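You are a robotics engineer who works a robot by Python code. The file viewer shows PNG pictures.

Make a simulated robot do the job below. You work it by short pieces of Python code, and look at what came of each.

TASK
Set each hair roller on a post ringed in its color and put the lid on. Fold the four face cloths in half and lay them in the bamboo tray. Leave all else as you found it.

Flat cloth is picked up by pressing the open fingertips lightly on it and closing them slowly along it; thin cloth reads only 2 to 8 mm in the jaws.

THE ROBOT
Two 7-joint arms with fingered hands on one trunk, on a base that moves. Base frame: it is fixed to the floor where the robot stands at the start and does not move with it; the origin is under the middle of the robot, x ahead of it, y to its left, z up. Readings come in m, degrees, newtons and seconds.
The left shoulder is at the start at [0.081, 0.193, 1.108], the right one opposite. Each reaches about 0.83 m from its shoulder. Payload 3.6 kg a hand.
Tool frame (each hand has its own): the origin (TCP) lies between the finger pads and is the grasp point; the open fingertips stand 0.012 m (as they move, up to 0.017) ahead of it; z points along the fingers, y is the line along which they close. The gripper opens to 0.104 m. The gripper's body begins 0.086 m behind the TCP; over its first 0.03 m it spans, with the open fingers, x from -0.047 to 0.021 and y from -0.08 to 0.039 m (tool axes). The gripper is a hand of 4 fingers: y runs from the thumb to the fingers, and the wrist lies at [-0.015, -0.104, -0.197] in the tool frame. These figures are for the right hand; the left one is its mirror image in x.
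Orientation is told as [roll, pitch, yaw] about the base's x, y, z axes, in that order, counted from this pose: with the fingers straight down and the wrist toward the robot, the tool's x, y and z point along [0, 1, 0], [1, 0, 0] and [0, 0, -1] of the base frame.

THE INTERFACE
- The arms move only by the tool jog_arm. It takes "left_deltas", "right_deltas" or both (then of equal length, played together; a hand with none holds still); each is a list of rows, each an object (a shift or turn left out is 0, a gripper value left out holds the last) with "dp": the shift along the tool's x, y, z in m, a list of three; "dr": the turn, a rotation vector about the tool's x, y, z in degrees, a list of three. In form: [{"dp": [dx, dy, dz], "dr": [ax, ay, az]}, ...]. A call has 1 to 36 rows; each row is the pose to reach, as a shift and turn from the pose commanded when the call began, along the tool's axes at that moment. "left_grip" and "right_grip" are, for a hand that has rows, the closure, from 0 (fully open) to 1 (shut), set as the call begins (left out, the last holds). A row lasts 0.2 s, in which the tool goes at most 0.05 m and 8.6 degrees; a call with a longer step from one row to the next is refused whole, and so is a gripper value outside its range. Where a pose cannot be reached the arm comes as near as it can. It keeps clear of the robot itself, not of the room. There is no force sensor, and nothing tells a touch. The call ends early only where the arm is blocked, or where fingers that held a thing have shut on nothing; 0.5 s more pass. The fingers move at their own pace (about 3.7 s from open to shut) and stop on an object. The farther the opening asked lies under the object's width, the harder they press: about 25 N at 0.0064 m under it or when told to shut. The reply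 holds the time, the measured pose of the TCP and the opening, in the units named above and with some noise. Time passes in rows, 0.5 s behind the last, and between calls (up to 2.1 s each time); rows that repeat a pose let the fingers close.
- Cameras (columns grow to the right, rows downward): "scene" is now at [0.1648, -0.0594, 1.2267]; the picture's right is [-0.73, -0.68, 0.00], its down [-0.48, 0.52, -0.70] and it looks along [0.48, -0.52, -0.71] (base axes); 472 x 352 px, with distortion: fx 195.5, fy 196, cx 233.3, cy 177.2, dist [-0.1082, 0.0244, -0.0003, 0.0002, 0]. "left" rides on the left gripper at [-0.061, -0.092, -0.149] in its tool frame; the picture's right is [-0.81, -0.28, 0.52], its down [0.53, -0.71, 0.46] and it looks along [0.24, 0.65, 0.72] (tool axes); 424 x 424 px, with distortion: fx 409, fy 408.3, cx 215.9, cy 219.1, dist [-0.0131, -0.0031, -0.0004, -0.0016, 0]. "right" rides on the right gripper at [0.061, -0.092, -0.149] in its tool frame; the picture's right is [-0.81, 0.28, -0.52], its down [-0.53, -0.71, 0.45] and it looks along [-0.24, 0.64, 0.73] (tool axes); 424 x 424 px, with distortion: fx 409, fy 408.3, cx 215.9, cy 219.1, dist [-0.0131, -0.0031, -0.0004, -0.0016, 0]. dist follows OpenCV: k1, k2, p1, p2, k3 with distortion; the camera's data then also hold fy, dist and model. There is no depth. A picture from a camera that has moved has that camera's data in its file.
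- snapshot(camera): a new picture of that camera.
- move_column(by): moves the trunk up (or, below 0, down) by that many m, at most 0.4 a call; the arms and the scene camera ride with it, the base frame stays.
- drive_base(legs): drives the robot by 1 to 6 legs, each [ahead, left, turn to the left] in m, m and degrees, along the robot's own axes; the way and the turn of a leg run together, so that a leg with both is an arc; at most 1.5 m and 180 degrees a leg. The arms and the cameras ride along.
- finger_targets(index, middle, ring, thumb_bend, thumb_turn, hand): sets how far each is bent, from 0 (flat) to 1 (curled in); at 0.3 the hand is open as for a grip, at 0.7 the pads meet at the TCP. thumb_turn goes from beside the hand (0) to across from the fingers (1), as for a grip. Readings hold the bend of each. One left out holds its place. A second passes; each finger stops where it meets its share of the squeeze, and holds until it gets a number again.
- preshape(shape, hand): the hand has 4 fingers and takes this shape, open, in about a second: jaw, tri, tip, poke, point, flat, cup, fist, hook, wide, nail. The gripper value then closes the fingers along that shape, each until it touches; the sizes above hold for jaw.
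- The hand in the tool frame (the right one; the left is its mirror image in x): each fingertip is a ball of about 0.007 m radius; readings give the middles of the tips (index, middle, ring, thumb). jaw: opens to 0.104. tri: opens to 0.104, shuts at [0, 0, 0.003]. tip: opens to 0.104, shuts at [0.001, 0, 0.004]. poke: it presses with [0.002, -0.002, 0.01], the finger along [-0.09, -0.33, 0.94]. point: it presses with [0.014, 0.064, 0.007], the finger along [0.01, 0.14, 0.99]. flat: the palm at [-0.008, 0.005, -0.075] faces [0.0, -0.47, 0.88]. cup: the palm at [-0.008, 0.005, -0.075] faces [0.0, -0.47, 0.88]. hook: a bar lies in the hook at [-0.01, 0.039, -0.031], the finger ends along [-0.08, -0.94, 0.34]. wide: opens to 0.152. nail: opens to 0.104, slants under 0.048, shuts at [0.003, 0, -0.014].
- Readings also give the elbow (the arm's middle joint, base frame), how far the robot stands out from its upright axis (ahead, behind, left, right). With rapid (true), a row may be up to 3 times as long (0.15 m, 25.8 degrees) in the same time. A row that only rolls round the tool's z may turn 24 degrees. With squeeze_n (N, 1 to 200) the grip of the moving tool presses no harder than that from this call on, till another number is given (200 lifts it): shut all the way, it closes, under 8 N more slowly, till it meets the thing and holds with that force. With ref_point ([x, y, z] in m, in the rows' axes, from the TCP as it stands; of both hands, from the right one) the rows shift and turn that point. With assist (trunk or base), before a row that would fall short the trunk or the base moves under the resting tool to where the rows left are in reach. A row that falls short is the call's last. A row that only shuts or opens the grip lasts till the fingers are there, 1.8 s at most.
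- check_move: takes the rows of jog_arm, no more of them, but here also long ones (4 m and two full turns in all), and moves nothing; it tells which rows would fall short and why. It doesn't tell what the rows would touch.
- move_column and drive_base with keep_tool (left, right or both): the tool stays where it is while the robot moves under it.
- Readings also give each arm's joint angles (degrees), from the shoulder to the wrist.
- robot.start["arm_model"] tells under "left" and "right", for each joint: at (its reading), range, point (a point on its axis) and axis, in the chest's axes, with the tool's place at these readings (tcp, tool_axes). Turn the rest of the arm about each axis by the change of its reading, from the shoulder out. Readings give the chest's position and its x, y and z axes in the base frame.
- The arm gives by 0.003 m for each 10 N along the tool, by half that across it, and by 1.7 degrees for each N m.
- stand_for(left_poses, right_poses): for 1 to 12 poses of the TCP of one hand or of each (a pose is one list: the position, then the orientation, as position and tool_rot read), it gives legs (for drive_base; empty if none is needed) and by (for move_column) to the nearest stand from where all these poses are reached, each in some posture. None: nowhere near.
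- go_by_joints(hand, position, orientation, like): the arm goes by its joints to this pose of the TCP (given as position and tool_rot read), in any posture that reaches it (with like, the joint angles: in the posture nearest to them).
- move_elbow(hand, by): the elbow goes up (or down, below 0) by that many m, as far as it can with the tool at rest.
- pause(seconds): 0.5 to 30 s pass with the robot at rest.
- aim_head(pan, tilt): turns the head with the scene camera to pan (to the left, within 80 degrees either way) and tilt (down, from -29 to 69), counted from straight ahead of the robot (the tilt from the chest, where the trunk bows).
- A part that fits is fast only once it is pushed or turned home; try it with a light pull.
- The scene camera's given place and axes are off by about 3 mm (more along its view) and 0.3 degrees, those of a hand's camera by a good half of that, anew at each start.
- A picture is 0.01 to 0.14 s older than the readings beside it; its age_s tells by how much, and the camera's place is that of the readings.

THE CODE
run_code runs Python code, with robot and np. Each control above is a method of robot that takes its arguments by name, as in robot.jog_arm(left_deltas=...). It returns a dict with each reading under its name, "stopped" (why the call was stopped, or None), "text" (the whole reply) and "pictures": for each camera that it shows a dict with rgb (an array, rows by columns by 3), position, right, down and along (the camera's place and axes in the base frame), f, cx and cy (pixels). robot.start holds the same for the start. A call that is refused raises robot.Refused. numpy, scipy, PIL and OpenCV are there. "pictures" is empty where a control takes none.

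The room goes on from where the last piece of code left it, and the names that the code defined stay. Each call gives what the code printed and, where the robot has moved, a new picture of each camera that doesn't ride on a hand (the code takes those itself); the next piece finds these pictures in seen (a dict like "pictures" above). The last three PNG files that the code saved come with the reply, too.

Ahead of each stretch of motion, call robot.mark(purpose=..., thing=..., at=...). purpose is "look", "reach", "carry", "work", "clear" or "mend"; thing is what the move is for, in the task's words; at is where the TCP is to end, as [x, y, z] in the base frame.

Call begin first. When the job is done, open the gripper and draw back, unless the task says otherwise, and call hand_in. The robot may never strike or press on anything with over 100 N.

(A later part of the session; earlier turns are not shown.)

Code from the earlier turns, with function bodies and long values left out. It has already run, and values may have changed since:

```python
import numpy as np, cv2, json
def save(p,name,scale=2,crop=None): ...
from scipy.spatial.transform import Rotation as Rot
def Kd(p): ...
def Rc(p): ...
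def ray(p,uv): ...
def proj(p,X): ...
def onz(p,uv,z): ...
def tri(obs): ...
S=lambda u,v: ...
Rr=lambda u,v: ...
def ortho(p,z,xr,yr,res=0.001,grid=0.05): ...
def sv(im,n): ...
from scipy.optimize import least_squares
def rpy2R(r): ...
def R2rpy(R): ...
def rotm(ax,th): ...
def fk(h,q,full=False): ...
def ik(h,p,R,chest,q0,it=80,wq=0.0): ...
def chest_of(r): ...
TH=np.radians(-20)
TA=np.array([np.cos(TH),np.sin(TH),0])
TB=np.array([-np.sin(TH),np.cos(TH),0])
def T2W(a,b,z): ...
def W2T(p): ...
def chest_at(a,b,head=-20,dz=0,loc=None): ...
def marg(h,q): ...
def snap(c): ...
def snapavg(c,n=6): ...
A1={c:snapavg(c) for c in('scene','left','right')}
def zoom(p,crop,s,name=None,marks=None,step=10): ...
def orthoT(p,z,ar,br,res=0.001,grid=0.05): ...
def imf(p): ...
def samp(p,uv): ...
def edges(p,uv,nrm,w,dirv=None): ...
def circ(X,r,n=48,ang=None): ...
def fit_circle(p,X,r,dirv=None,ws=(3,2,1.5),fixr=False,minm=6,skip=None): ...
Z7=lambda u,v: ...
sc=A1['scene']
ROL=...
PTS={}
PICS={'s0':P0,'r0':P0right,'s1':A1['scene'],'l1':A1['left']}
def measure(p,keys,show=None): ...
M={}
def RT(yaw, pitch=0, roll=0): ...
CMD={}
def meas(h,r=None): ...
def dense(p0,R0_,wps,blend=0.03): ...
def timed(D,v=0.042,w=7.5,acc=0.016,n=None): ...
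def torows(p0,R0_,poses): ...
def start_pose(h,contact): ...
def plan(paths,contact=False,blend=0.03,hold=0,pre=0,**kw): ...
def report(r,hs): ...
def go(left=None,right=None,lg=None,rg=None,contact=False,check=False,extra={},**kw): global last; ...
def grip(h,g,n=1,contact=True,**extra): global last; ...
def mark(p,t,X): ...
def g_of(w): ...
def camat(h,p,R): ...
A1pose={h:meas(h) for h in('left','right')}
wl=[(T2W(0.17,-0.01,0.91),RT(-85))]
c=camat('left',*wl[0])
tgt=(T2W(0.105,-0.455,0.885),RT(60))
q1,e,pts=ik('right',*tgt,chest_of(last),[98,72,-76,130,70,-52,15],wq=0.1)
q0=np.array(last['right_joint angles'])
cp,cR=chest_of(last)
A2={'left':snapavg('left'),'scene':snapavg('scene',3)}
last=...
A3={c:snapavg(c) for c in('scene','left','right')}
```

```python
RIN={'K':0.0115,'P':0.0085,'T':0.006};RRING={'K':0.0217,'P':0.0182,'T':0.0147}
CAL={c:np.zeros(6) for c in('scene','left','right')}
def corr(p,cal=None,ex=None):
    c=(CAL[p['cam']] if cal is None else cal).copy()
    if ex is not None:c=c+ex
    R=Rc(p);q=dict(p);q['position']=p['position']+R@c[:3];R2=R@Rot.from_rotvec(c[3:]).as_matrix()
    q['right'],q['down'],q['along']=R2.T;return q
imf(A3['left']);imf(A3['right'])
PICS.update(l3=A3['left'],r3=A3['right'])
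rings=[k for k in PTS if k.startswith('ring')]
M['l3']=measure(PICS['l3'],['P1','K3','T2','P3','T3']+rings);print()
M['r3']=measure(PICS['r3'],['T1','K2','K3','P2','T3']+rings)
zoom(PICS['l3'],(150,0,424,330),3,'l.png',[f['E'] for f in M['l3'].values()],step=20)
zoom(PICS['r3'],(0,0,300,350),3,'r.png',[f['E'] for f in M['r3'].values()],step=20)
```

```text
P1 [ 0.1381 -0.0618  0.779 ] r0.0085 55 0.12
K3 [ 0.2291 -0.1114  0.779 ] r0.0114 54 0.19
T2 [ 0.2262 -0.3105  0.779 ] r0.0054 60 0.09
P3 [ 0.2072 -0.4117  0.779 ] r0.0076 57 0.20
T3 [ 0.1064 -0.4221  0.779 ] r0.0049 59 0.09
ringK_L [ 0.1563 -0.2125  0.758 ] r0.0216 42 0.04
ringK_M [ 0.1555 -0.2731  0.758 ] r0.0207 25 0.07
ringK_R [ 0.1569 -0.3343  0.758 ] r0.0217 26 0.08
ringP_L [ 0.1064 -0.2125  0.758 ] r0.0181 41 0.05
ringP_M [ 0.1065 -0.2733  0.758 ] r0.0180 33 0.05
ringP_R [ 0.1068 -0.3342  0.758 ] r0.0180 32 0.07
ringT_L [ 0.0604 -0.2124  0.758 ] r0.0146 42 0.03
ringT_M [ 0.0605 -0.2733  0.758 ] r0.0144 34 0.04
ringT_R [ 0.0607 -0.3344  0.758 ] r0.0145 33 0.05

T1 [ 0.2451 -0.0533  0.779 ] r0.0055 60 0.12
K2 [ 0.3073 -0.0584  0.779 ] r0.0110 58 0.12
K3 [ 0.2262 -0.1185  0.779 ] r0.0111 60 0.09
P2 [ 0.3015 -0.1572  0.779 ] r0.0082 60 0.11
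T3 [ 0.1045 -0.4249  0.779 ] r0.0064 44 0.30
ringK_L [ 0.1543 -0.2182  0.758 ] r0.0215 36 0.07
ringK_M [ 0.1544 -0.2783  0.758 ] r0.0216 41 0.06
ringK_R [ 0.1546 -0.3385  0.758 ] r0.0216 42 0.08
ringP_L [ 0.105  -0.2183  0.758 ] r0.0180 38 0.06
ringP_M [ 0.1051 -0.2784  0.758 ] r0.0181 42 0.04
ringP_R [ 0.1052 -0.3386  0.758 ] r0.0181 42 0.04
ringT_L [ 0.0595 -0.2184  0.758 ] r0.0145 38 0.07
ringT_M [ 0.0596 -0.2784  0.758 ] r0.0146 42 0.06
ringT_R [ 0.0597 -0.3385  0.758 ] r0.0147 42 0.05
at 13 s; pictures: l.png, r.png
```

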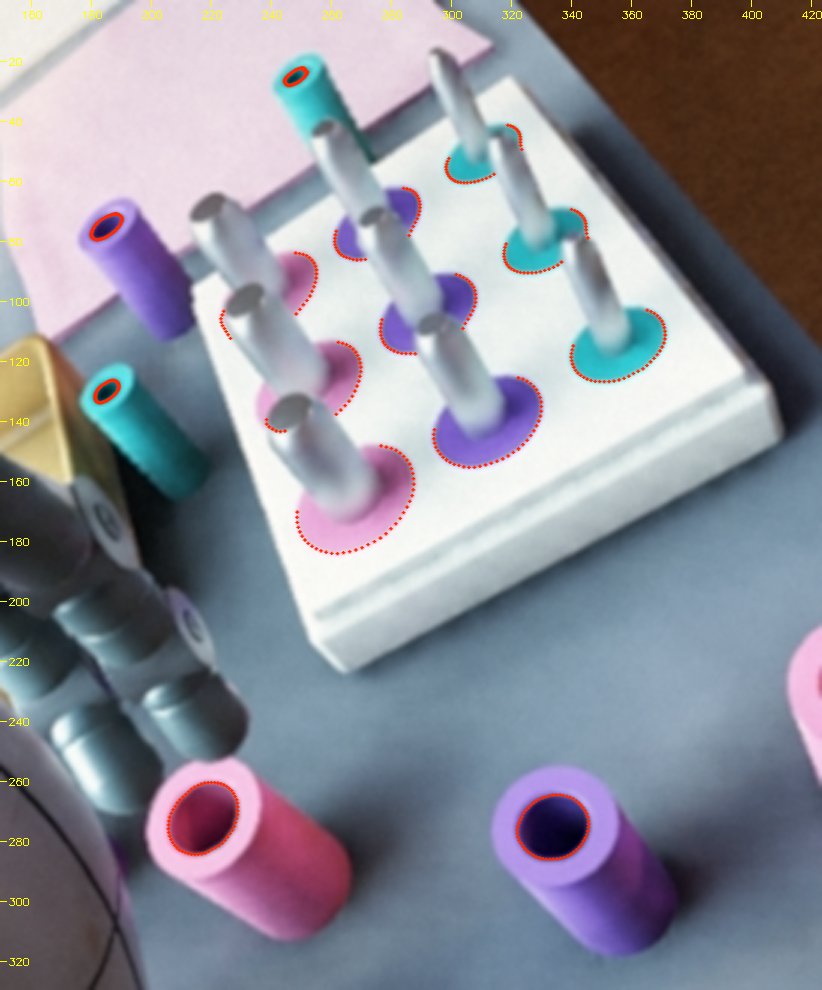

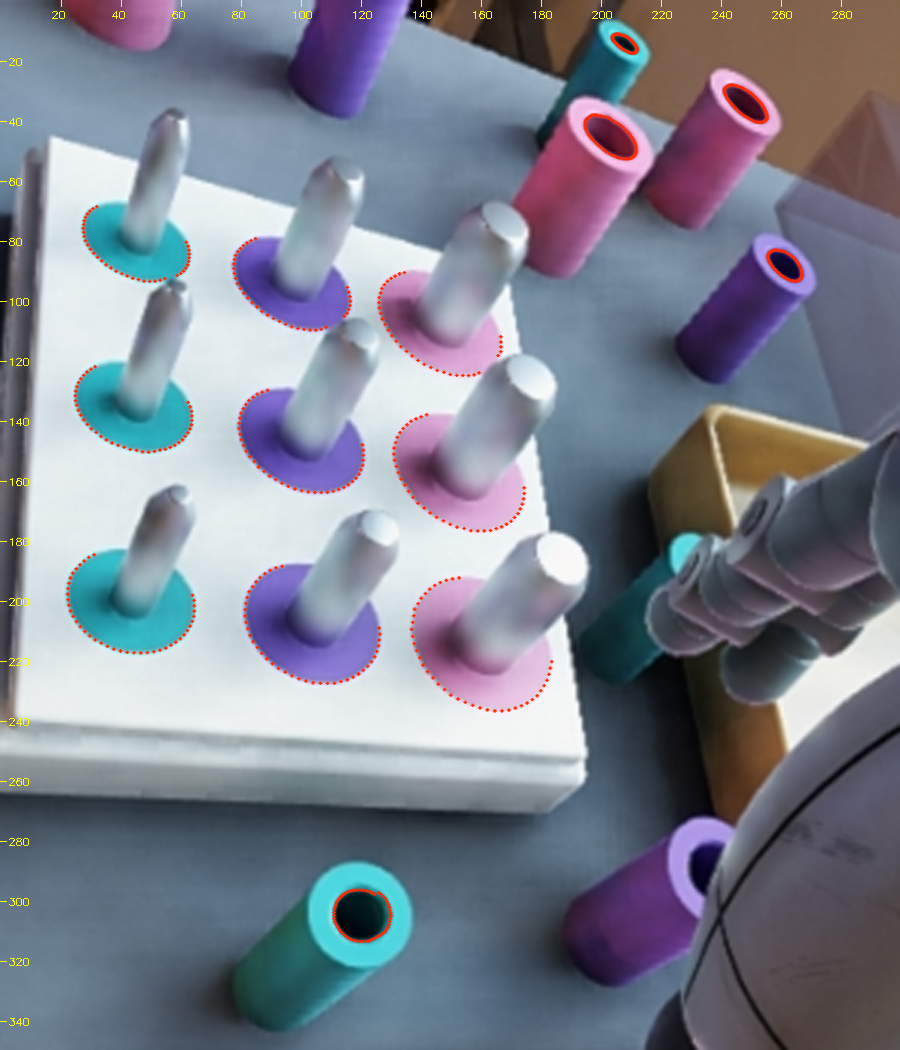

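```python
for k in('ringK_L','ringK_M','ringK_R'): M['s0'].pop(k,None)
M['s1'].pop('ringK_L');M['l3'].pop('ringK_M')
# outer edge of near tops is sharper than the hole
f=fit_circle(PICS['r3'],PTS['T3'],0.012,dirv=(-1,-1,-1),ws=(5,3,2));print(W2T(f['X']),f['r'],f['n']);M['r3']['T3']=f
for k,r_ in(('P1',0.0155),('K3',0.019)):
    f=fit_circle(PICS['l3'],M['l3'][k]['X'],r_,dirv=(-1,-1,-1),ws=(5,3,2));print(k,W2T(f['X']),f['r'],f['n'])
OBS=[(n,k,f['uv']) for n in M for k,f in M[n].items()]
def bundle(verbose=True):
    keys=sorted({k for _,k,_ in OBS});names=sorted({n for n,_,_ in OBS});cams=['scene','left','right']
    grp=lambda k:'ring' if k.startswith('ring') else ('top' if k in ROL else k)
    gs=sorted({grp(k) for k in keys})
    x0=np.r_[np.concatenate([CAL[c] for c in cams]),np.zeros(6*len(names)),np.zeros(3),np.concatenate([PTS[k][:2] for k in keys]),[[PTS[k][2] for k in keys if grp(k)==g][0] for g in gs]]
    def un(x):
        cal={c:x[6*i:6*i+6] for i,c in enumerate(cams)};o=18
        ex={n:x[o+6*i:o+6*i+6] for i,n in enumerate(names)};o+=6*len(names)
        bs=x[o:o+3];o+=3
        z=x[o+2*len(keys):]
        pts={k:np.r_[x[o+2*i:o+2*i+2],z[gs.index(grp(k))]] for i,k in enumerate(keys)}
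        return cal,ex,bs,pts
    def f(x):
        cal,ex,bs,pts=un(x);res=[]
        for n in names:
            p=corr(PICS[n],cal[PICS[n]['cam']],ex[n]);ob=[(k,uv) for m,k,uv in OBS if m==n]
            X=np.array([pts[k] for k,_ in ob])
            if n.endswith('0') and len(n)==2: X=X@Rot.from_euler('z',bs[2]).as_matrix().T+np.r_[bs[:2],0]
            e=(proj(p,X)-np.array([uv for _,uv in ob])).ravel()/(0.12 if PICS[n]['cam']=='scene' else 0.25)
            res.append(np.sign(e)*np.sqrt(2*(np.sqrt(1+e*e)-1)))
        for c in cams: res.append(cal[c]/(np.r_[.003,.003,.005,[np.radians(.3)]*3] if c=='scene' else np.r_[.0017,.0017,.003,[np.radians(.17)]*3]))
        for n in names: res.append(ex[n]/np.r_[[.0004]*3,[np.radians(.06)]*3])
        res.append(bs/np.r_[.001,.001,np.radians(.1)])
        return np.concatenate(res)
    s=least_squares(f,x0,x_scale=1e-3);cal,ex,bs,pts=un(s.x)
    cov=np.linalg.inv(s.jac.T@s.jac);sd=un(np.sqrt(np.diag(cov)))
    CAL.update(cal);PTS.update(pts);EX.update(ex)
    if verbose:
        print('cost',s.cost,len(s.fun),'base',bs)
        for c in cams:print(c,(cal[c][:3]*1000).round(1),np.degrees(cal[c][3:]).round(2),'sd',(sd[0][c][:3]*1000).round(1))
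        for n in names:print(n,(ex[n][:3]*1000).round(1),np.degrees(ex[n][3:]).round(2))
        for k in keys:print(k,W2T(pts[k]),(sd[3][k]*1000).round(1))
EX={}
bundle()
```

```text
[ 0.1041 -0.4248  0.779 ] 0.012002350871095663 60
P1 [ 0.1378 -0.0623  0.779 ] 0.015623643904649778 55
K3 [ 0.2292 -0.112   0.779 ] 0.01934773727332831 51
cost 16.68616444060429 205 base [ 0.0001 -0.0014 -0.0004]
scene [-3.2 -0.1  1.5] [-0.19  0.04 -0.05] sd [1.3 1.4 2.3]
left [ 0.8 -0.   0.4] [-0.    0.12 -0.02] sd [1.  1.  1.6]
right [ 0.1 -1.4 -1.2] [ 0.14 -0.11  0.04] sd [1.  1.1 1.8]
l1 [ 0.1  0.1 -0.1] [-0.02 -0.   -0.01]
l3 [-0.  -0.1  0.1] [0.02 0.02 0.01]
r0 [-0.2 -0.3  0.1] [ 0.02 -0.03  0.03]
r3 [ 0.2  0.2 -0.1] [ 0.    0.01 -0.02]
s0 [ 0.2  0.  -0.1] [-0.02  0.03  0.02]
s1 [-0.2 -0.1  0.1] [ 0.01 -0.03 -0.02]
K1 [ 0.0571 -0.0607  0.7777] [0.8 0.8 1.5]
K2 [ 0.3097 -0.0508  0.7777] [0.8 0.7 1.5]
K3 [ 0.2277 -0.1117  0.7777] [0.6 0.6 1.5]
P1 [ 0.1369 -0.0622  0.7777] [0.7 0.7 1.5]
P2 [ 0.3038 -0.1511  0.7777] [0.7 0.6 1.5]
P3 [ 0.2055 -0.4117  0.7777] [0.9 1.  1.5]
T1 [ 0.2468 -0.0454  0.7777] [0.7 0.7 1.5]
T2 [ 0.2247 -0.3103  0.7777] [0.7 0.7 1.5]
T3 [ 0.1045 -0.4227  0.7777] [1.1 0.9 1.5]
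ringK_L [ 0.1549 -0.2131  0.7563] [0.7 0.6 1.5]
ringK_M [ 0.155  -0.274   0.7563] [0.8 0.6 1.5]
ringK_R [ 0.1552 -0.3351  0.7563] [0.8 0.7 1.5]
ringP_L [ 0.1049 -0.2131  0.7563] [0.8 0.6 1.5]
ringP_M [ 0.105  -0.2741  0.7563] [0.9 0.6 1.5]
ringP_R [ 0.1052 -0.3353  0.7563] [0.9 0.7 1.5]
ringT_L [ 0.0588 -0.2132  0.7563] [0.9 0.6 1.5]
ringT_M [ 0.059  -0.2743  0.7563] [1.  0.7 1.5]
ringT_R [ 0.059  -0.3353  0.7563] [1.  0.7 1.5]
at 13 s; pictures: none, as the robot has not moved
```

```python
def cp_(n): return corr(PICS[n],None,EX.get(n))
def z_on_axis(p,uv,X):
    v=ray(p,uv);o=p['position'];t=((X[:2]-o[:2])@v[:2])/(v[:2]@v[:2]);Y=o+t*v;return Y[2],np.linalg.norm(Y[:2]-X[:2])
Z3=lambda u,v,x0=0,y0=0,s=3:np.array([x0+(u+.5)/s-.5,y0+(v+.5)/s-.5])
for k,uv in{'K_R':(562,556),'K_M':(528,374),'P_R':(376,526),'T_R':(178,494)}.items(): print(k,z_on_axis(cp_('r3'),Z3(*uv),PTS['ring'+k]))
for k,uv in{'K_L':(292,408),'K_M':(245,296),'P_L':(435,323)}.items(): print(k,z_on_axis(cp_('l3'),Z3(*uv,150),PTS['ring'+k]))
ROUT={'K':0.019,'P':0.0155,'T':0.012}
ZT=0.7177
mk=lambda p,ks:[proj(p,circ([*PTS[k][:2],z],ROUT[k[0]],24)) for k in ks for z in(ZT,0.7777)]
zoom(PICS['r3'],(0,150,260,360),5,'r.png',mk(cp_('r3'),['T3','P3','T2']),step=20)
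zoom(PICS['l3'],(170,230,424,340),5,'l.png',mk(cp_('l3'),['K3','P1']),step=20)
```

```text
K_R (np.float64(0.8048581857751262), np.float64(0.00023611900009610788))
K_M (np.float64(0.8042160690642749), np.float64(0.0005408252720305967))
P_R (np.float64(0.8039467843859909), np.float64(0.0004512195762229472))
T_R (np.float64(0.8038210351607598), np.float64(3.5500607608121236e-05))
K_L (np.float64(0.804670955440679), np.float64(0.0019655448888181624))
K_M (np.float64(0.8053723315056465), np.float64(0.001481100345266036))
P_L (np.float64(0.8036903005324331), np.float64(0.0014199135650480024))
at 13 s; pictures: r.png, l.png
```

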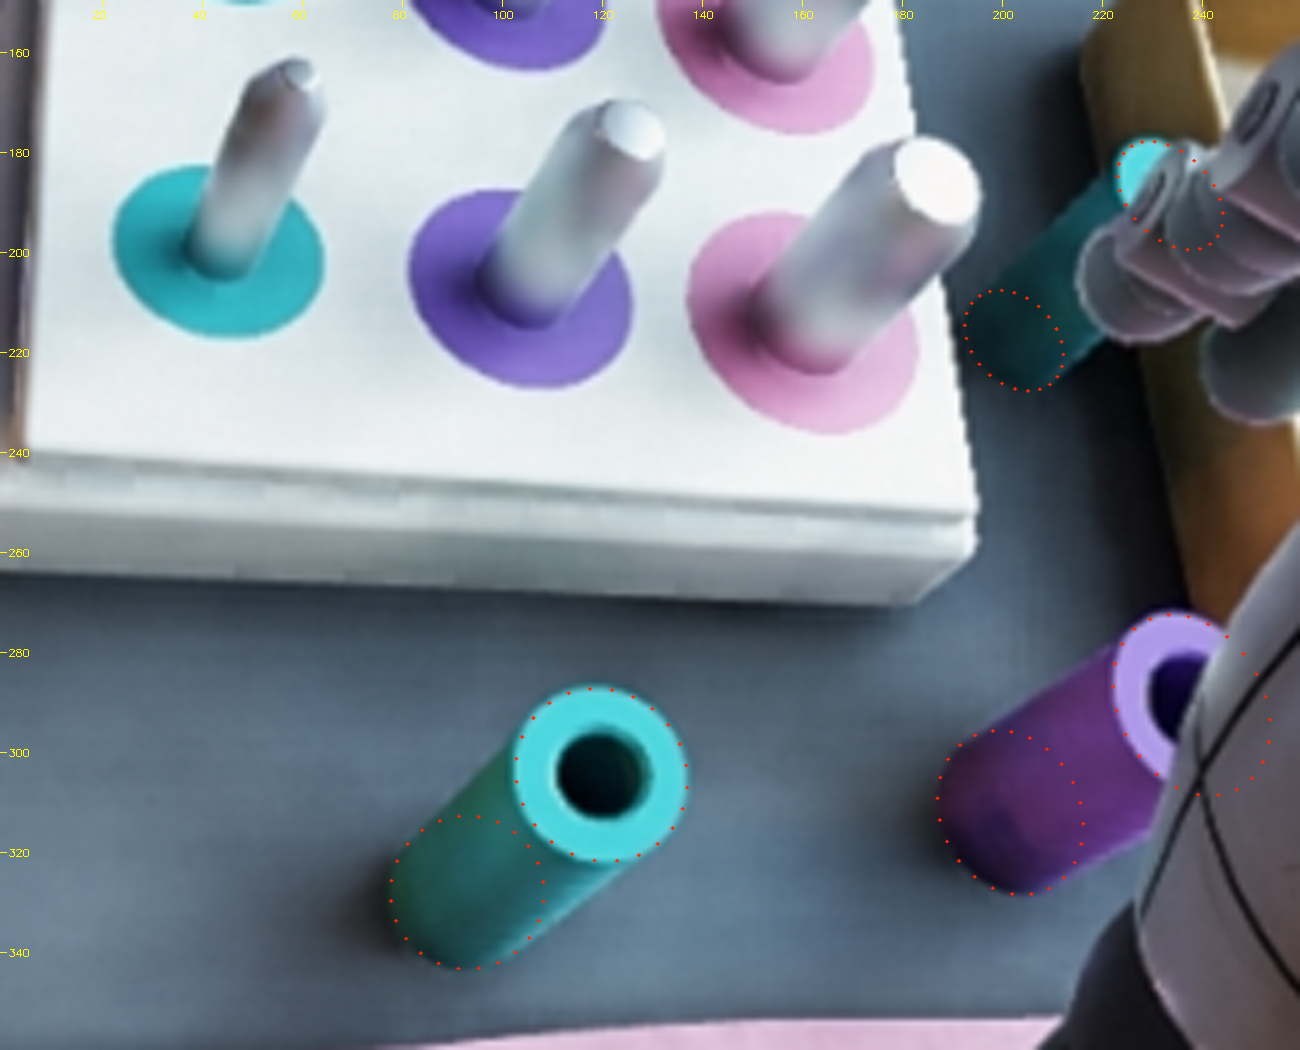

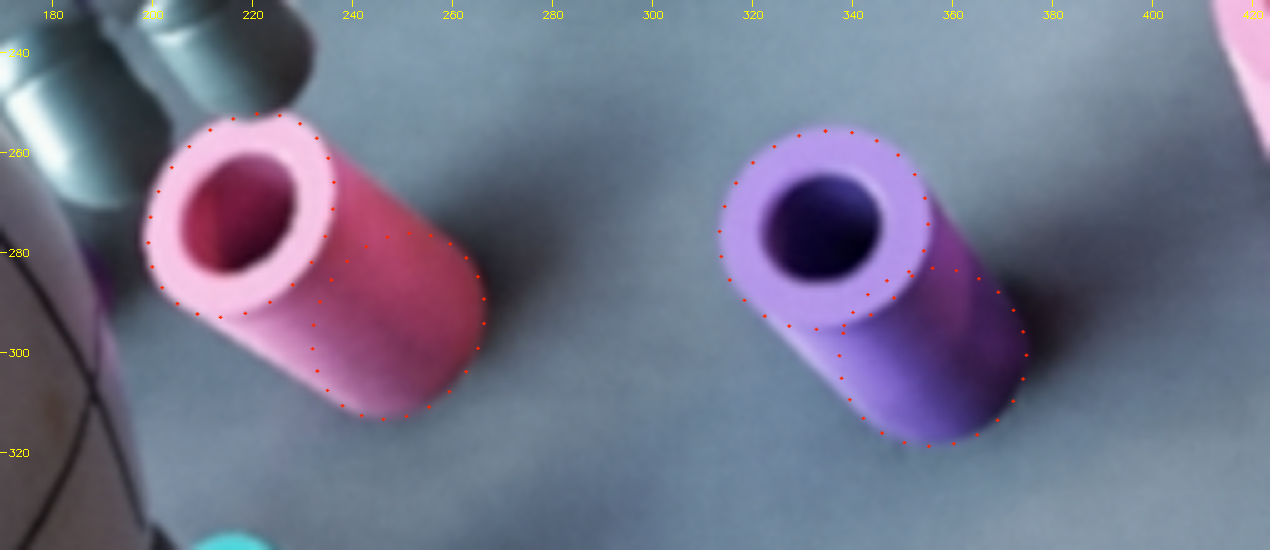

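```python
ZTOP=0.7777;ZDECK=0.7563;ZPOST=0.8043;GD=0.010
def grasp_pose(k,yaw,pitch=0):
    R=RT(yaw);rr=ROUT[k[0]]+0.007;yc=(rr-np.sqrt(rr**2-0.009**2))/2
    return np.r_[PTS[k][:2],ZTOP-GD]-yc*R[:,1],R
gp,gR=grasp_pose('T3',55)
UP=np.array([0,0,1.])
hov=np.r_[PTS['ringT_R'][:2],ZPOST+0.008+0.05]
go(right=[(gp+0.05*UP,gR),(gp,gR),(gp+0.1*UP,gR),(hov,gR),(hov-0.055*UP,gR)],check=True,blend=0.0)
mark('reach','teal hair roller',gp)
go(right=[(gp+0.055*UP,gR),(gp,gR,0.018)],rg=g_of(0.046),blend=0.025)
B={c:snapavg(c,3) for c in('left','right')}
save(B['right'],'right.png',2);save(B['left'],'left.png',2);print(last['right_fingertips'])
```

```text
12 rows; every row is in reach
right fingertips at the last pose, as now bent (base frame): [[0.458, -0.471, 0.803], [0.468, -0.484, 0.802], [0.424, -0.535, 0.862], [0.366, -0.545, 0.805]]
right [ 0.1033 -0.4241  0.7665] [-0.   0.2 55.4] err(mm) [-0.5 -0.5 -1.2] 0.4deg gap 0.0437 q [ 84  67 -75 120  70 -43  -4]
t 15.0 stopped None chest [-0.2694 -0.2547  1.1193]
[[0.0086, 0.0303, 0.0038], [-0.0079, 0.0296, 0.0035], [-0.0246, -0.0072, -0.056], [0.0003, -0.0289, 0.0032]]
at 15 s; pictures: scene, right.png, left.png
```

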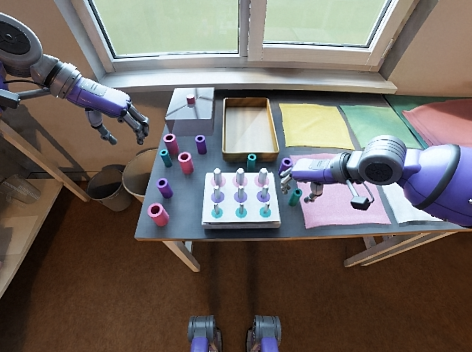

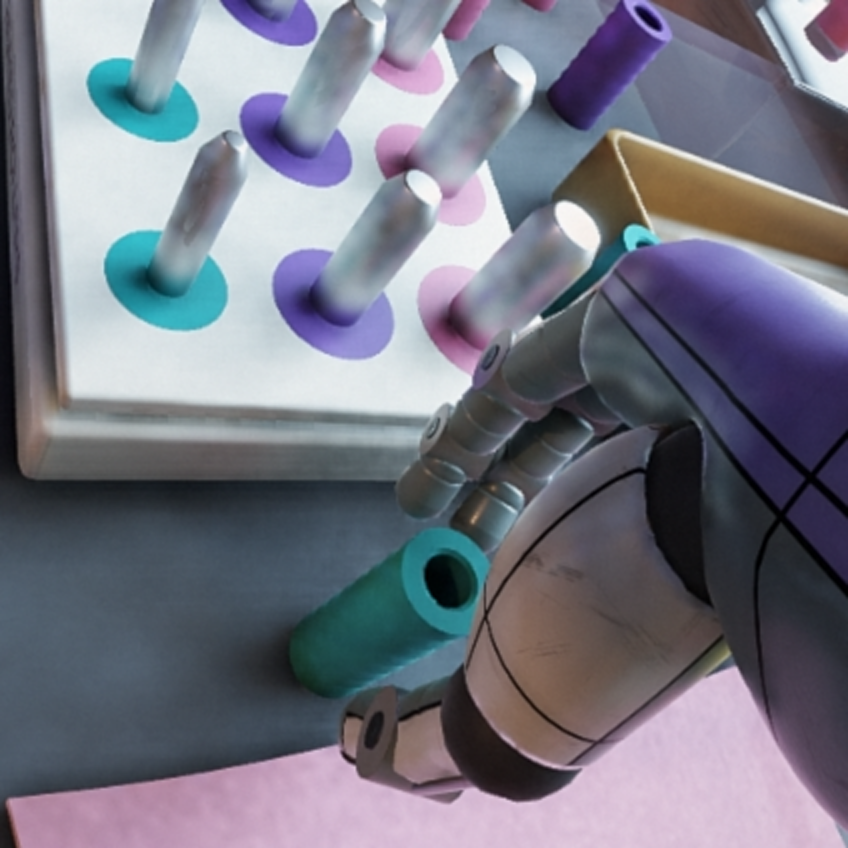

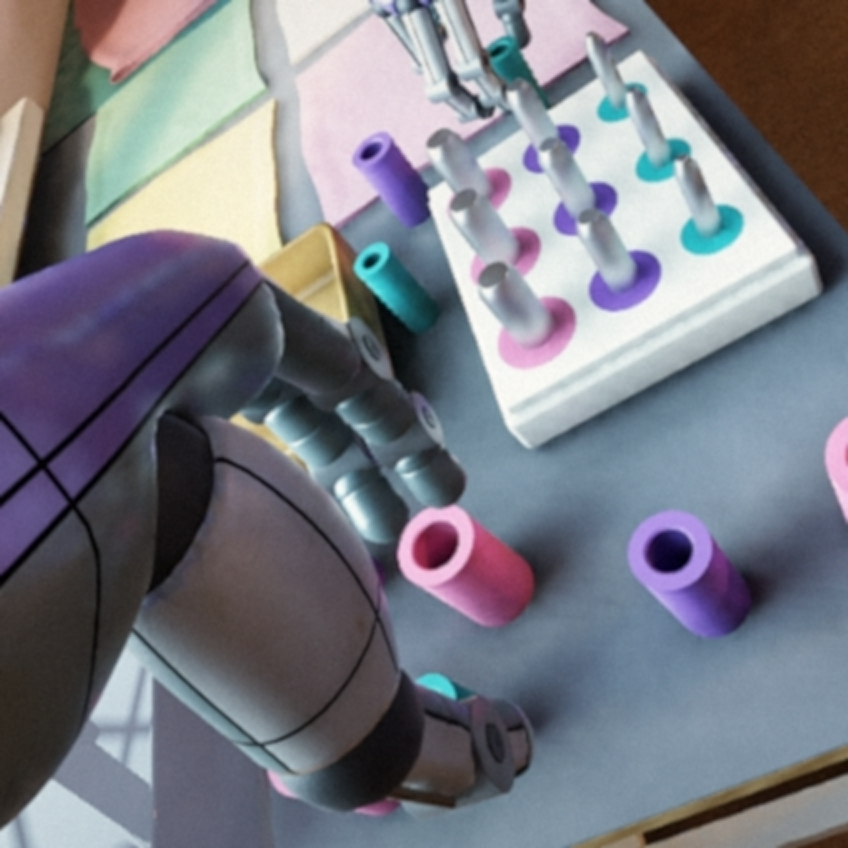

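```python
p=corr(B['right']);pm,Rm=meas('right')
tips=np.array(last['right_fingertips'])@Rm.T+pm
def ball(p,X,r=0.007):
    v=X-p['position'];v/=np.linalg.norm(v);e1=np.cross(v,UP);e1/=np.linalg.norm(e1);e2=np.cross(v,e1)
    a=np.linspace(0,2*np.pi,24,endpoint=False);return proj(p,X+r*(np.cos(a)[:,None]*e1+np.sin(a)[:,None]*e2))
zoom(B['right'],(120,200,290,410),5,'r.png',mk(p,['T3'])+[ball(p,tips[i]) for i in(0,1,3)],step=20)
f=fit_circle(p,PTS['T3'],0.012,dirv=(-1,-1,-1),ws=(5,3,2));print(W2T(f['X']),f['r'],f['n'],'in tool',Rm.T@(f['X']-pm))
for k in('ringT_R','ringP_R','ringT_M','ringP_M'):
    f=measure(p,[k])[k];print('  d',(W2T(f['X'])-W2T(PTS[k]))*1000)
```

```text
[ 0.1042 -0.4227  0.7777] 0.012134019794977077 36 in tool [ 0.0001  0.0017 -0.0112]
ringT_R [ 0.0588 -0.3351  0.7563] r0.0150 42 0.07
  d [-0.267   0.2471  0.    ]
ringP_R [ 0.1049 -0.335   0.7563] r0.0185 41 0.04
  d [-0.2891  0.2335  0.    ]
ringT_M [ 0.0586 -0.274   0.7563] r0.0149 42 0.06
  d [-0.3505  0.2523  0.    ]
ringP_M [ 0.1047 -0.274   0.7563] r0.0184 41 0.05
  d [-0.3056  0.1664  0.    ]
at 15 s; pictures: r.png
```

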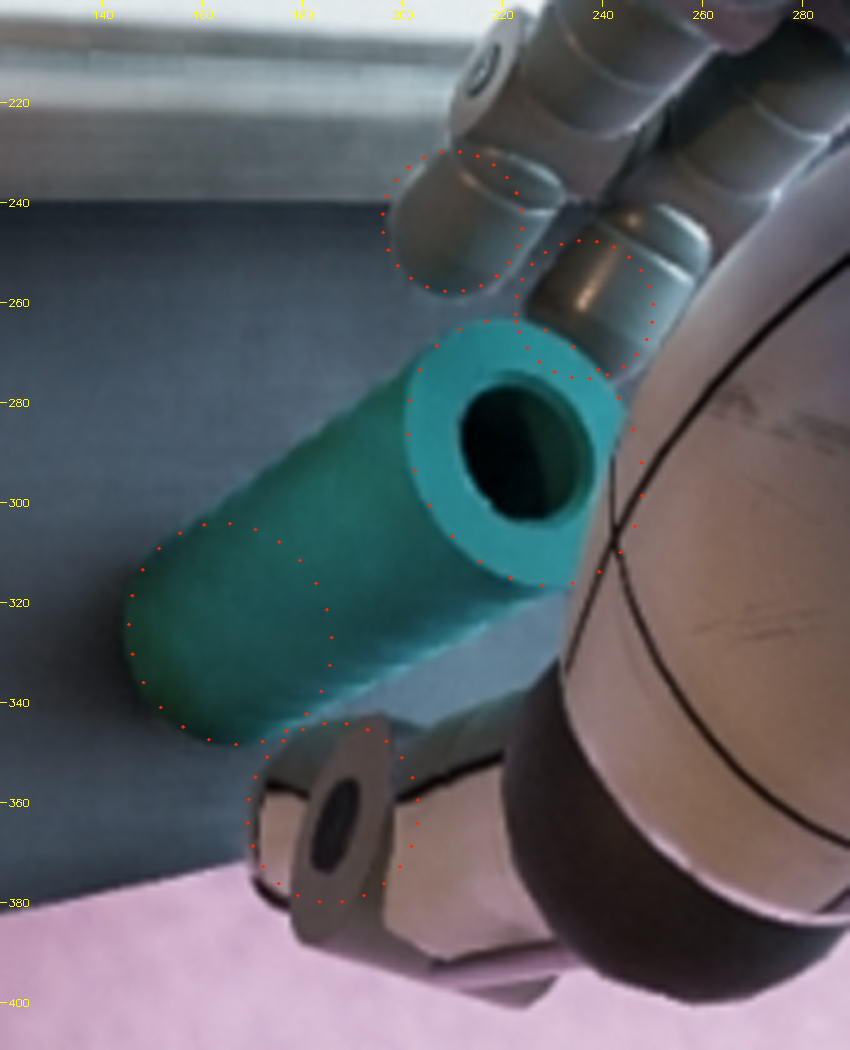

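```python
grip('right',1.0,squeeze_n=8)
B2=snapavg('right',3);p=corr(B2);pm,Rm=meas('right')
tips=np.array(last['right_fingertips'])@Rm.T+pm
zoom(B2,(120,200,290,410),5,'r.png',mk(p,['T3'])+[ball(p,tips[i]) for i in(0,1,3)],step=20)
```

```text
right [ 0.1033 -0.4242  0.7669] [-0.   0.2 55.4] err(mm) [-0.5 -0.6 -0.8] 0.4deg gap 0.0173 q [ 84  67 -75 120  70 -43  -4]
t 16.9 stopped None chest [-0.2694 -0.2547  1.1193]
[[0.0091, 0.0157, 0.0045], [-0.0092, 0.0143, 0.004], [-0.0249, -0.0068, -0.0595], [-0.0001, -0.0164, 0.0033]]
at 17 s; pictures: scene, r.png
```

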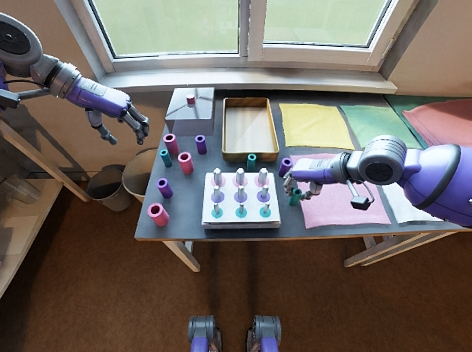

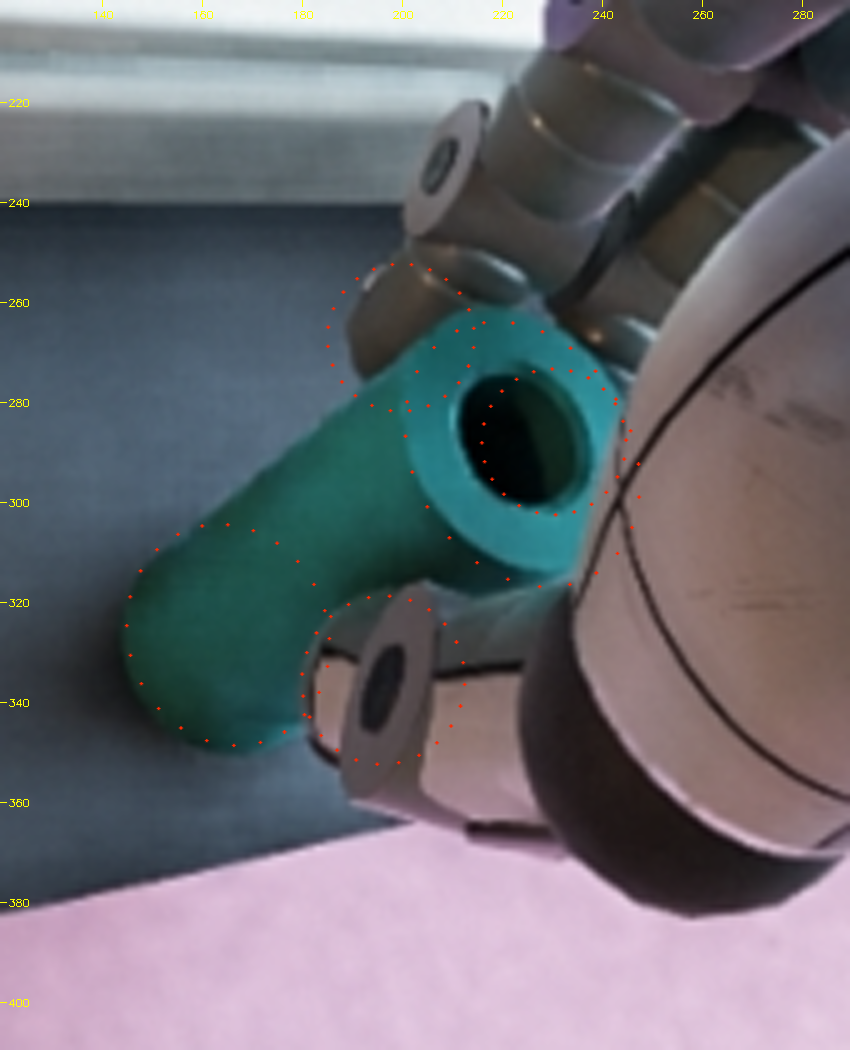

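```python
def cyl_pts(p,top,ax,c,n=40,H=0.06):
    # model edge points of a roller: (points, tangents, kind)
    r=ROUT[c];e1=np.cross(ax,[1,0,0]);e1/=np.linalg.norm(e1);e2=np.cross(ax,e1)
    v=p['position']-top;vp=v-ax*(v@ax);d=np.linalg.norm(vp);a0=np.arctan2(vp@e2,vp@e1);da=np.arccos(r/d)
    u=lambda a:np.cos(a)[:,None]*e1+np.sin(a)[:,None]*e2
    tg=lambda a:-np.sin(a)[:,None]*e1+np.cos(a)[:,None]*e2
    P=[];T=[];N=[]
    a=np.linspace(0,2*np.pi,n,endpoint=False);P.append(top+r*u(a));T.append(tg(a));N.append(u(a))
    a=a0+np.linspace(-da,da,n);P.append(top+H*ax+r*u(a));T.append(tg(a));N.append(u(a))
    for s in(-1,1):
        a=np.full(n//2+8,a0+s*da);t=np.linspace(0.004,H-0.002,len(a))[:,None];P.append(top+t*ax+r*u(a));T.append(np.tile(ax,(len(a),1)));N.append(u(a))
    return np.vstack(P),np.vstack(T),np.vstack(N)
def isc(rgb,c):
    R_,G,B_=rgb[...,0],rgb[...,1],rgb[...,2];s=R_+G+B_+15
    if c=='T': return (G-R_)/s>0.15
    if c=='P': return ((B_-G)/s>0.10)&((R_-G)/s>0.015)
    return ((R_-G)/s>0.085)&(B_>G)
def fit_cyl(ps,top,ax,c,ws=(8,5,3,2),sz=0.0015):
    x0=np.r_[top,ax[0]/-ax[2],ax[1]/-ax[2]];x=x0.copy()
    un=lambda x:(x[:3],np.r_[x[3:],-1]/np.linalg.norm(np.r_[x[3:],-1]))
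    for w in ws:
        dat=[]
        for p in ps:
            P,T,N=cyl_pts(p,*un(x),c);uv=proj(p,P);tg=proj(p,P+1e-4*T)-uv
            nr=np.c_[tg[:,1],-tg[:,0]];nr/=np.linalg.norm(nr,axis=1)[:,None];nr*=np.sign(((proj(p,P+1e-4*N)-uv)*nr).sum(1))[:,None]
            sc_=p['f']/np.linalg.norm(x[:3]-p['position'])/2000
            o,m=edges(p,uv,nr,max(1.5,w*sc_));E=uv+o[:,None]*nr
            ok=(m>4)&isc(samp(p,E-2*nr),c);dat.append((p,E,nr,ok))
        def f(y): return np.concatenate([((proj(p,cyl_pts(p,*un(y),c)[0])-E)*nr).sum(1)[ok] for p,E,nr,ok in dat]+[[(y[2]-x0[2])/sz*0.3]])
        s=least_squares(f,x,loss='cauchy',f_scale=0.5,x_scale=[1e-3]*3+[.02]*2);x=s.x
    t,a=un(x);return dict(top=t,ax=a,bot=t+0.06*a,E=[d[1][d[3]] for d in dat],n=int((np.abs(s.fun)<0.7).sum()),N=len(s.fun))
def tT(v): return np.array([v@TA,v@TB,v[2]])
def show_fit(ps,F,c,name='fit.png',extra=None):
    ims=[]
    for p,E in zip(ps,F['E']):
        uv=proj(p,cyl_pts(p,F['top'],F['ax'],c)[0]);ctr=uv.mean(0);half=int(min(100,max(30,0.75*np.ptp(uv,axis=0).max())))
        H,W=p['rgb'].shape[:2];x0=int(np.clip(ctr[0]-half,0,W-2*half));y0=int(np.clip(ctr[1]-half,0,H-2*half))
        ims.append(cv2.resize(zoom(p,(x0,y0,x0+2*half,y0+2*half),600/(2*half),None,[uv[::2]]+([proj(p,extra)] if extra is not None else []),step=0),(600,600)))
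    sv(np.hstack(ims),name)
HELD={}
def held_fit(h,c,cams=None,show=True,extra=None):
    pm,Rm=meas(h);t,a=HELD[h]
    raw=[snapavg(k,4) for k in(cams or [h])];ps=[corr(p) for p in raw]
    F=fit_cyl(ps,pm+Rm@t,Rm@a,c);F['t']=Rm.T@(F['top']-pm);F['a']=Rm.T@F['ax'];F['ps']=ps
    print('fit',cams or h,'top(tool)mm',(F['t']*1000).round(1),'tilt deg (a,b)',np.degrees(tT(F['ax'])[:2]).round(1),'bottom',W2T(F['bot']),F['n'],F['N'])
    if show: show_fit(ps,F,c,extra=extra)
    return F
pm,Rm=meas('right');HELD['right']=(Rm.T@(np.r_[PTS['T3'][:2],ZTOP]-pm),Rm.T@-UP)
F=held_fit('right','T');HELD['right']=(F['t'],F['a'])
def hover_pose(h,post,R,dz=0.008):
    t,a=HELD[h];return np.r_[PTS['ring'+post][:2],ZPOST+dz]-R@(t+0.06*a)
hp=hover_pose('right','T_R',gR)
mark('carry','teal hair roller',hp-0.055*UP)
go(right=[(np.r_[pm[:2],hp[2]+0.008],gR),(hp,gR)],blend=0.04)
F=held_fit('right','T',show=False);F=held_fit('right','T',['right','left','scene'],extra=np.r_[PTS['ringT_R'][:2],ZPOST][None]);print('post',W2T(PTS['ringT_R']))
```

```text
fit right top(tool)mm [  1.2   2.1 -12.2] tilt deg (a,b) [-0.3 -2.2] bottom [ 0.1033 -0.4241  0.7191] 84 94
right [ 0.0594 -0.3353  0.8609] [ 0.   0.3 54.8] err(mm) [0.4 0.3 0.8] 0.4deg gap 0.015 q [ 95  58 -71 138  63 -63  24]
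t 18.8 stopped None chest [-0.2693 -0.2548  1.1188]
fit right top(tool)mm [  1.7   1.7 -11.9] tilt deg (a,b) [ 1.5 -2.7] bottom [ 0.0605 -0.3357  0.8129] 92 100
fit ['right', 'left', 'scene'] top(tool)mm [  1.4   2.1 -11.2] tilt deg (a,b) [ 1.3 -2.8] bottom [ 0.0609 -0.3356  0.8121] 200 236
post [ 0.059  -0.3353  0.7563]
at 19 s; pictures: scene, fit.png
```

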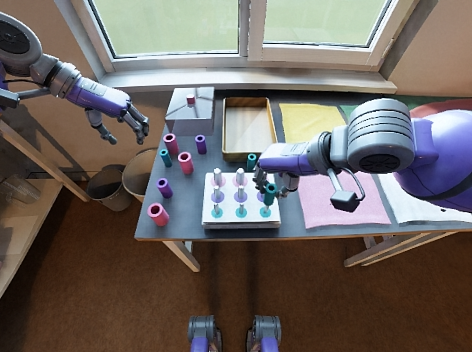

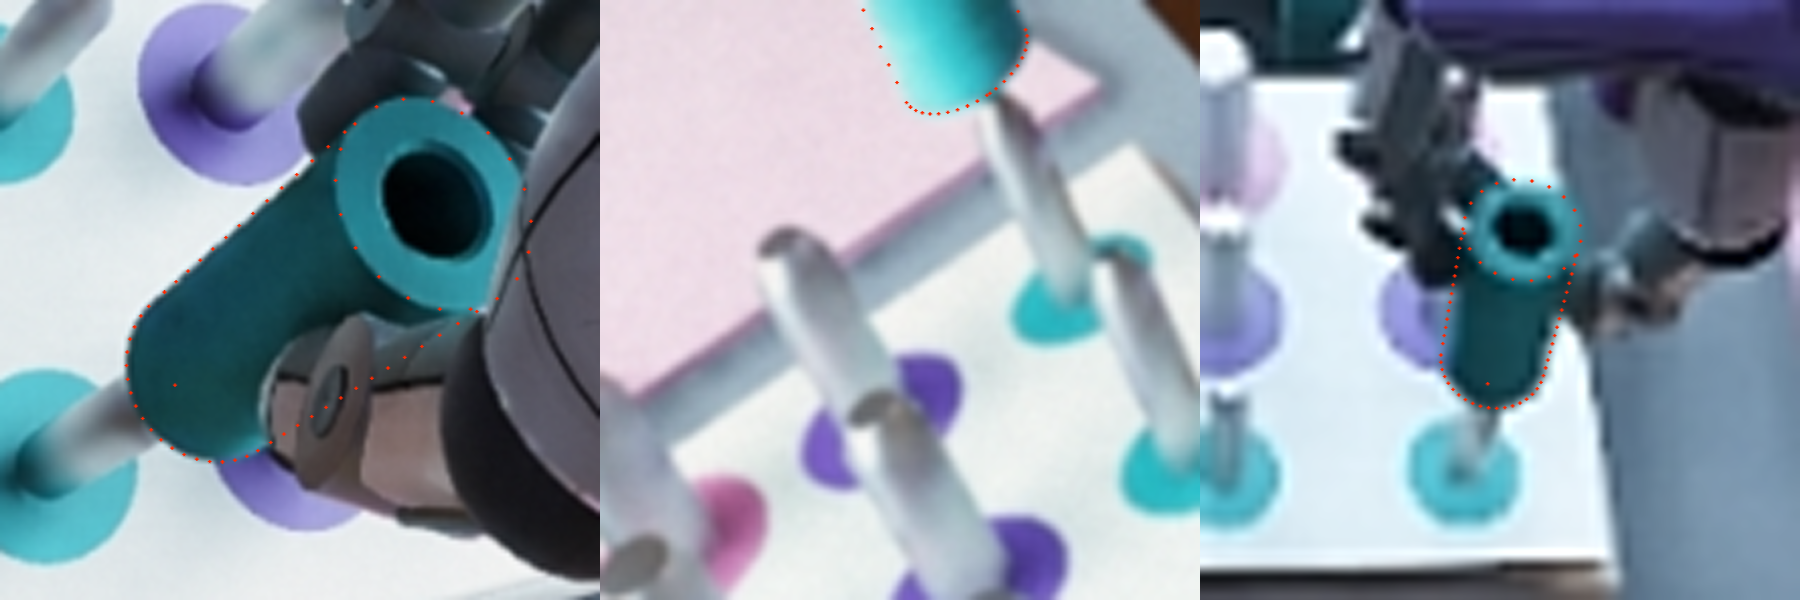

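```python
def align(a,b):
    v=np.cross(a,b);s=np.linalg.norm(v)
    return np.eye(3) if s<1e-9 else Rot.from_rotvec(v/s*np.arctan2(s,a@b)).as_matrix()
def insert(h,post,gap=0.001):
    pm,Rm=meas(h);t,a=HELD[h];R=align(Rm@a,-UP)@Rm
    at=lambda z:np.r_[PTS['ring'+post][:2],z]-R@(t+0.06*a)
    return go(**{h:[(at(ZPOST+0.005),R,0.006),(at(ZPOST-0.008),R,0.007),(at(ZDECK+gap),R,0.013)]},blend=0.002)
HELD['right']=(F['t'],F['a'])
insert('right','T_R')
F=held_fit('right','T',['right','left','scene'])
```

```text
right [ 0.0589 -0.3379  0.8051] [ 2.6 -1.3 54.8] err(mm) [ 0.3 -0.5 -1. ] 0.1deg gap 0.015 q [ 86  60 -74 134  57 -54  20]
t 20.8 stopped None chest [-0.2692 -0.2547  1.1188]
fit ['right', 'left', 'scene'] top(tool)mm [ 0.4  3.7 -7.5] tilt deg (a,b) [-3.4 -1.7] bottom [ 0.0573 -0.3367  0.7528] 198 253
at 21 s; pictures: scene, fit.png
```

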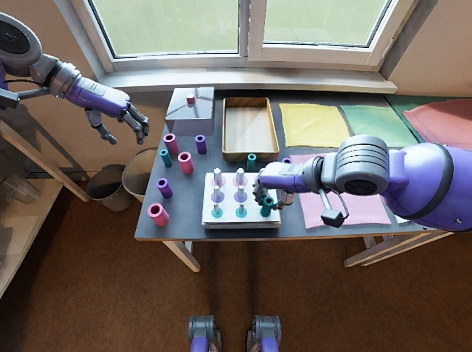

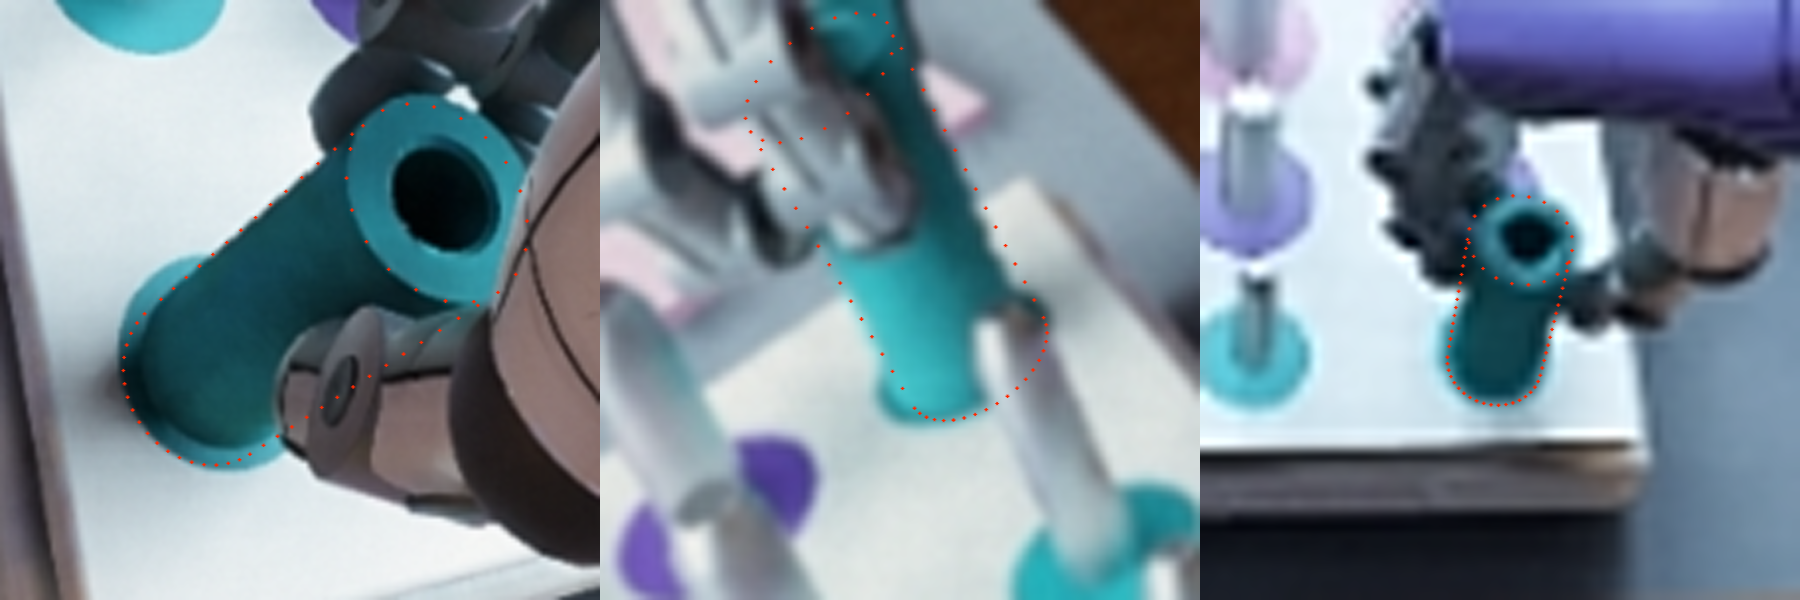

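```python
NAME={'T':'teal hair roller','P':'purple hair roller','K':'pink hair roller'}
def release(h,c,w=None):
    pm,Rm=meas(h);mark('clear',NAME[c],pm)
    grip(h,g_of(w or 2*ROUT[c]+0.014))
def reach(h,k,yaw,zc=0.85,w=None):
    pm,Rm=meas(h);gp,gR=grasp_pose(k,yaw);mark('reach',NAME[k[0]],gp)
    wp=[]
    if pm[2]<zc-0.01: wp.append((np.r_[pm[:2],zc+0.012],Rm))
    wp+=[(np.r_[gp[:2],zc+0.012],gR),(gp+0.0006*UP,gR,0.022)]
    go(**{h:wp,h[0]+'g':g_of(w or 2*ROUT[k[0]]+0.02)},blend=0.028)
    p=corr(snapavg(h,3));pm,Rm=meas(h)
    f=fit_circle(p,PTS[k],RIN[k[0]],dirv=(1,1,1),ws=(6,4,2));t=Rm.T@(f['X']-pm)
    print('roller in tool mm',(t*1000).round(1),f['n'],f['r'])
    return t,p
def close(h,k,sq=6):
    pm,Rm=meas(h);HELD[h]=(Rm.T@(np.r_[PTS[k][:2],ZTOP]-pm),Rm.T@-UP)
    grip(h,1.0,squeeze_n=sq)
    F=held_fit(h,k[0]);HELD[h]=(F['t'],F['a']);return F
def carry(h,k,post,yaw,zb=0.826,cams=None):
    pm,Rm=meas(h);t,a=HELD[h];R=RT(yaw);R=align(R@a,-UP)@R
    hp=hover_pose(h,post,R,0.008);mark('carry',NAME[k[0]],hp-0.055*UP)
    z=zb+0.05
    wp=[(np.r_[pm[:2],z+0.004],Rm)]+([(np.r_[hp[:2],z+0.004],R)] if z>hp[2]+0.008 else [])+[(hp,R)]
    go(**{h:wp},blend=[0.035,0.012])
    F=held_fit(h,k[0],cams or [h,'scene']);HELD[h]=(F['t'],F['a'])
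    print('off post mm',((W2T(F['bot'])-W2T(PTS['ring'+post]))*1000).round(1));return F
release('right','T')
t,p=reach('right','T2',82)
save(p,'right.png',2)
if np.abs(t[:2]).max()<0.003: close('right','T2',8)
```

```text
right [ 0.0589 -0.3381  0.8055] [ 2.5 -1.3 54.8] err(mm) [ 0.2 -0.6 -0.6] 0.2deg gap 0.0352 q [ 86  60 -74 134  57 -54  20]
t 22.4 stopped None chest [-0.2693 -0.2547  1.1188]
[[0.0089, 0.0261, 0.0054], [-0.0092, 0.0269, 0.0042], [-0.0252, -0.0071, -0.0549], [-0.0002, -0.0271, 0.0032]]
right [ 0.2245 -0.3104  0.7675] [ 0.1 -0.4 81.7] err(mm) [-0.1  1.  -0.8] 0.5deg gap 0.0408 q [ 94  32 -72  79  93 -60 -47]
t 25.1 stopped None chest [-0.2693 -0.2547  1.1188]
roller in tool mm [  0.7   0.9 -10.2] 44 0.006893012748365745
right [ 0.2245 -0.3105  0.7679] [ 0.1 -0.4 81.7] err(mm) [-0.   0.9 -0.4] 0.5deg gap 0.0145 q [ 94  32 -72  79  93 -60 -46]
t 27.0 stopped None chest [-0.2693 -0.2547  1.1188]
[[0.0086, 0.0144, 0.0046], [-0.0076, 0.0122, 0.004], [-0.0246, -0.0073, -0.0604], [-0.0005, -0.0176, 0.0029]]
fit right top(tool)mm [  1.7  -0.3 -11.5] tilt deg (a,b) [ 1.3 -1. ] bottom [ 0.2242 -0.3117  0.7194] 87 90
at 27 s; pictures: scene, right.png, fit.png
```

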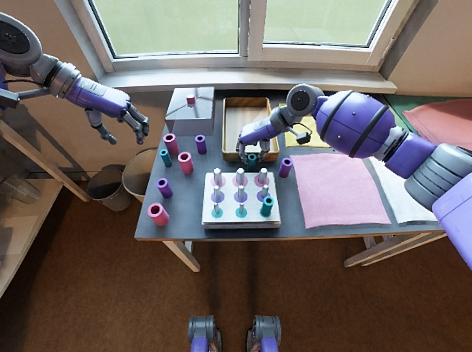

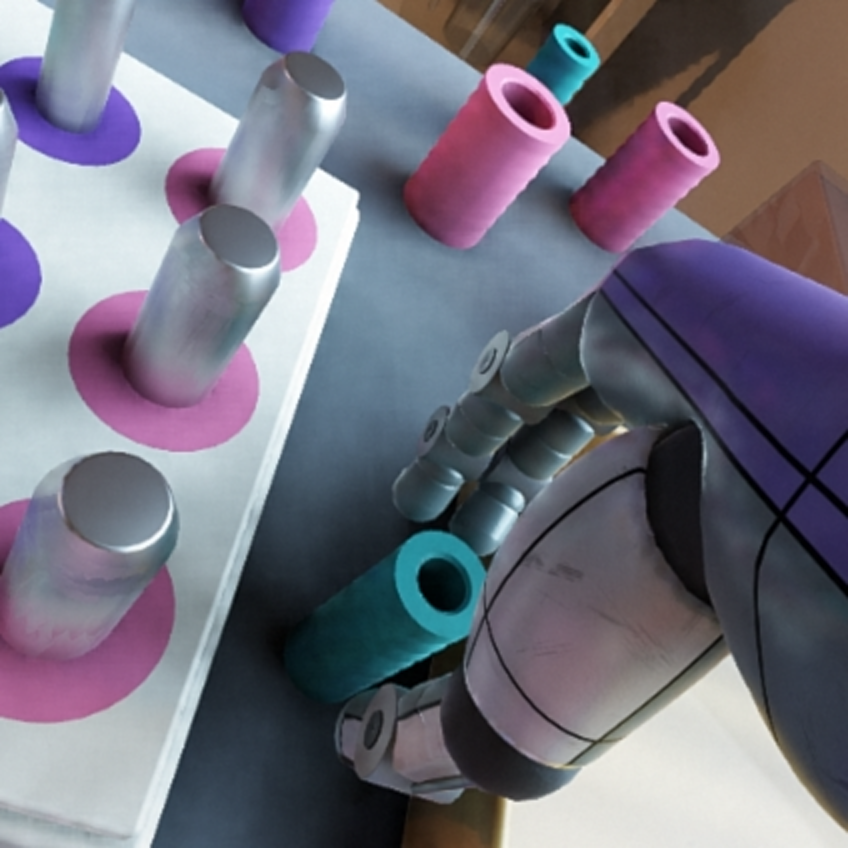

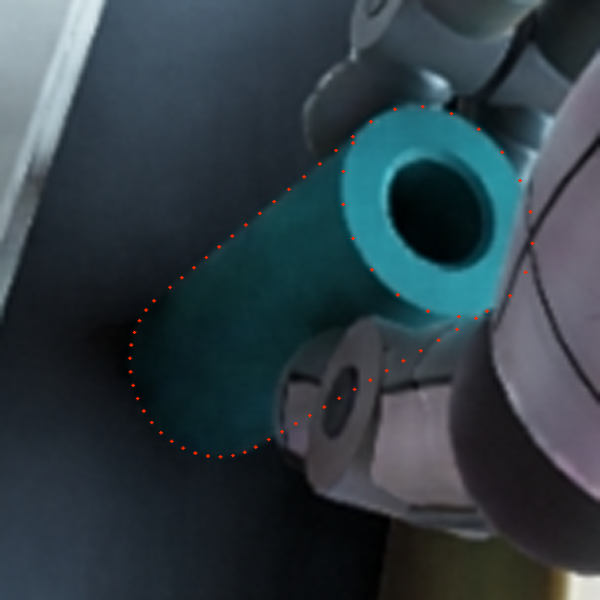

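```python
F=carry('right','T2','T_M',60,cams=['right','left','scene'])
```

```text
right [ 0.0603 -0.2756  0.861 ] [ 1.7 -0.7 60.5] err(mm) [-0.2 -1.1  0.2] 0.7deg gap 0.0145 q [ 98  47 -76 133  63 -63  25]
t 29.3 stopped None chest [-0.2694 -0.2547  1.1191]
fit ['right', 'left', 'scene'] top(tool)mm [  1.5   0.6 -10.2] tilt deg (a,b) [ 0.5 -0.3] bottom [ 0.06   -0.275   0.8113] 256 278
off post mm [ 1.  -0.7 54.9]
at 29 s; pictures: scene, fit.png
```

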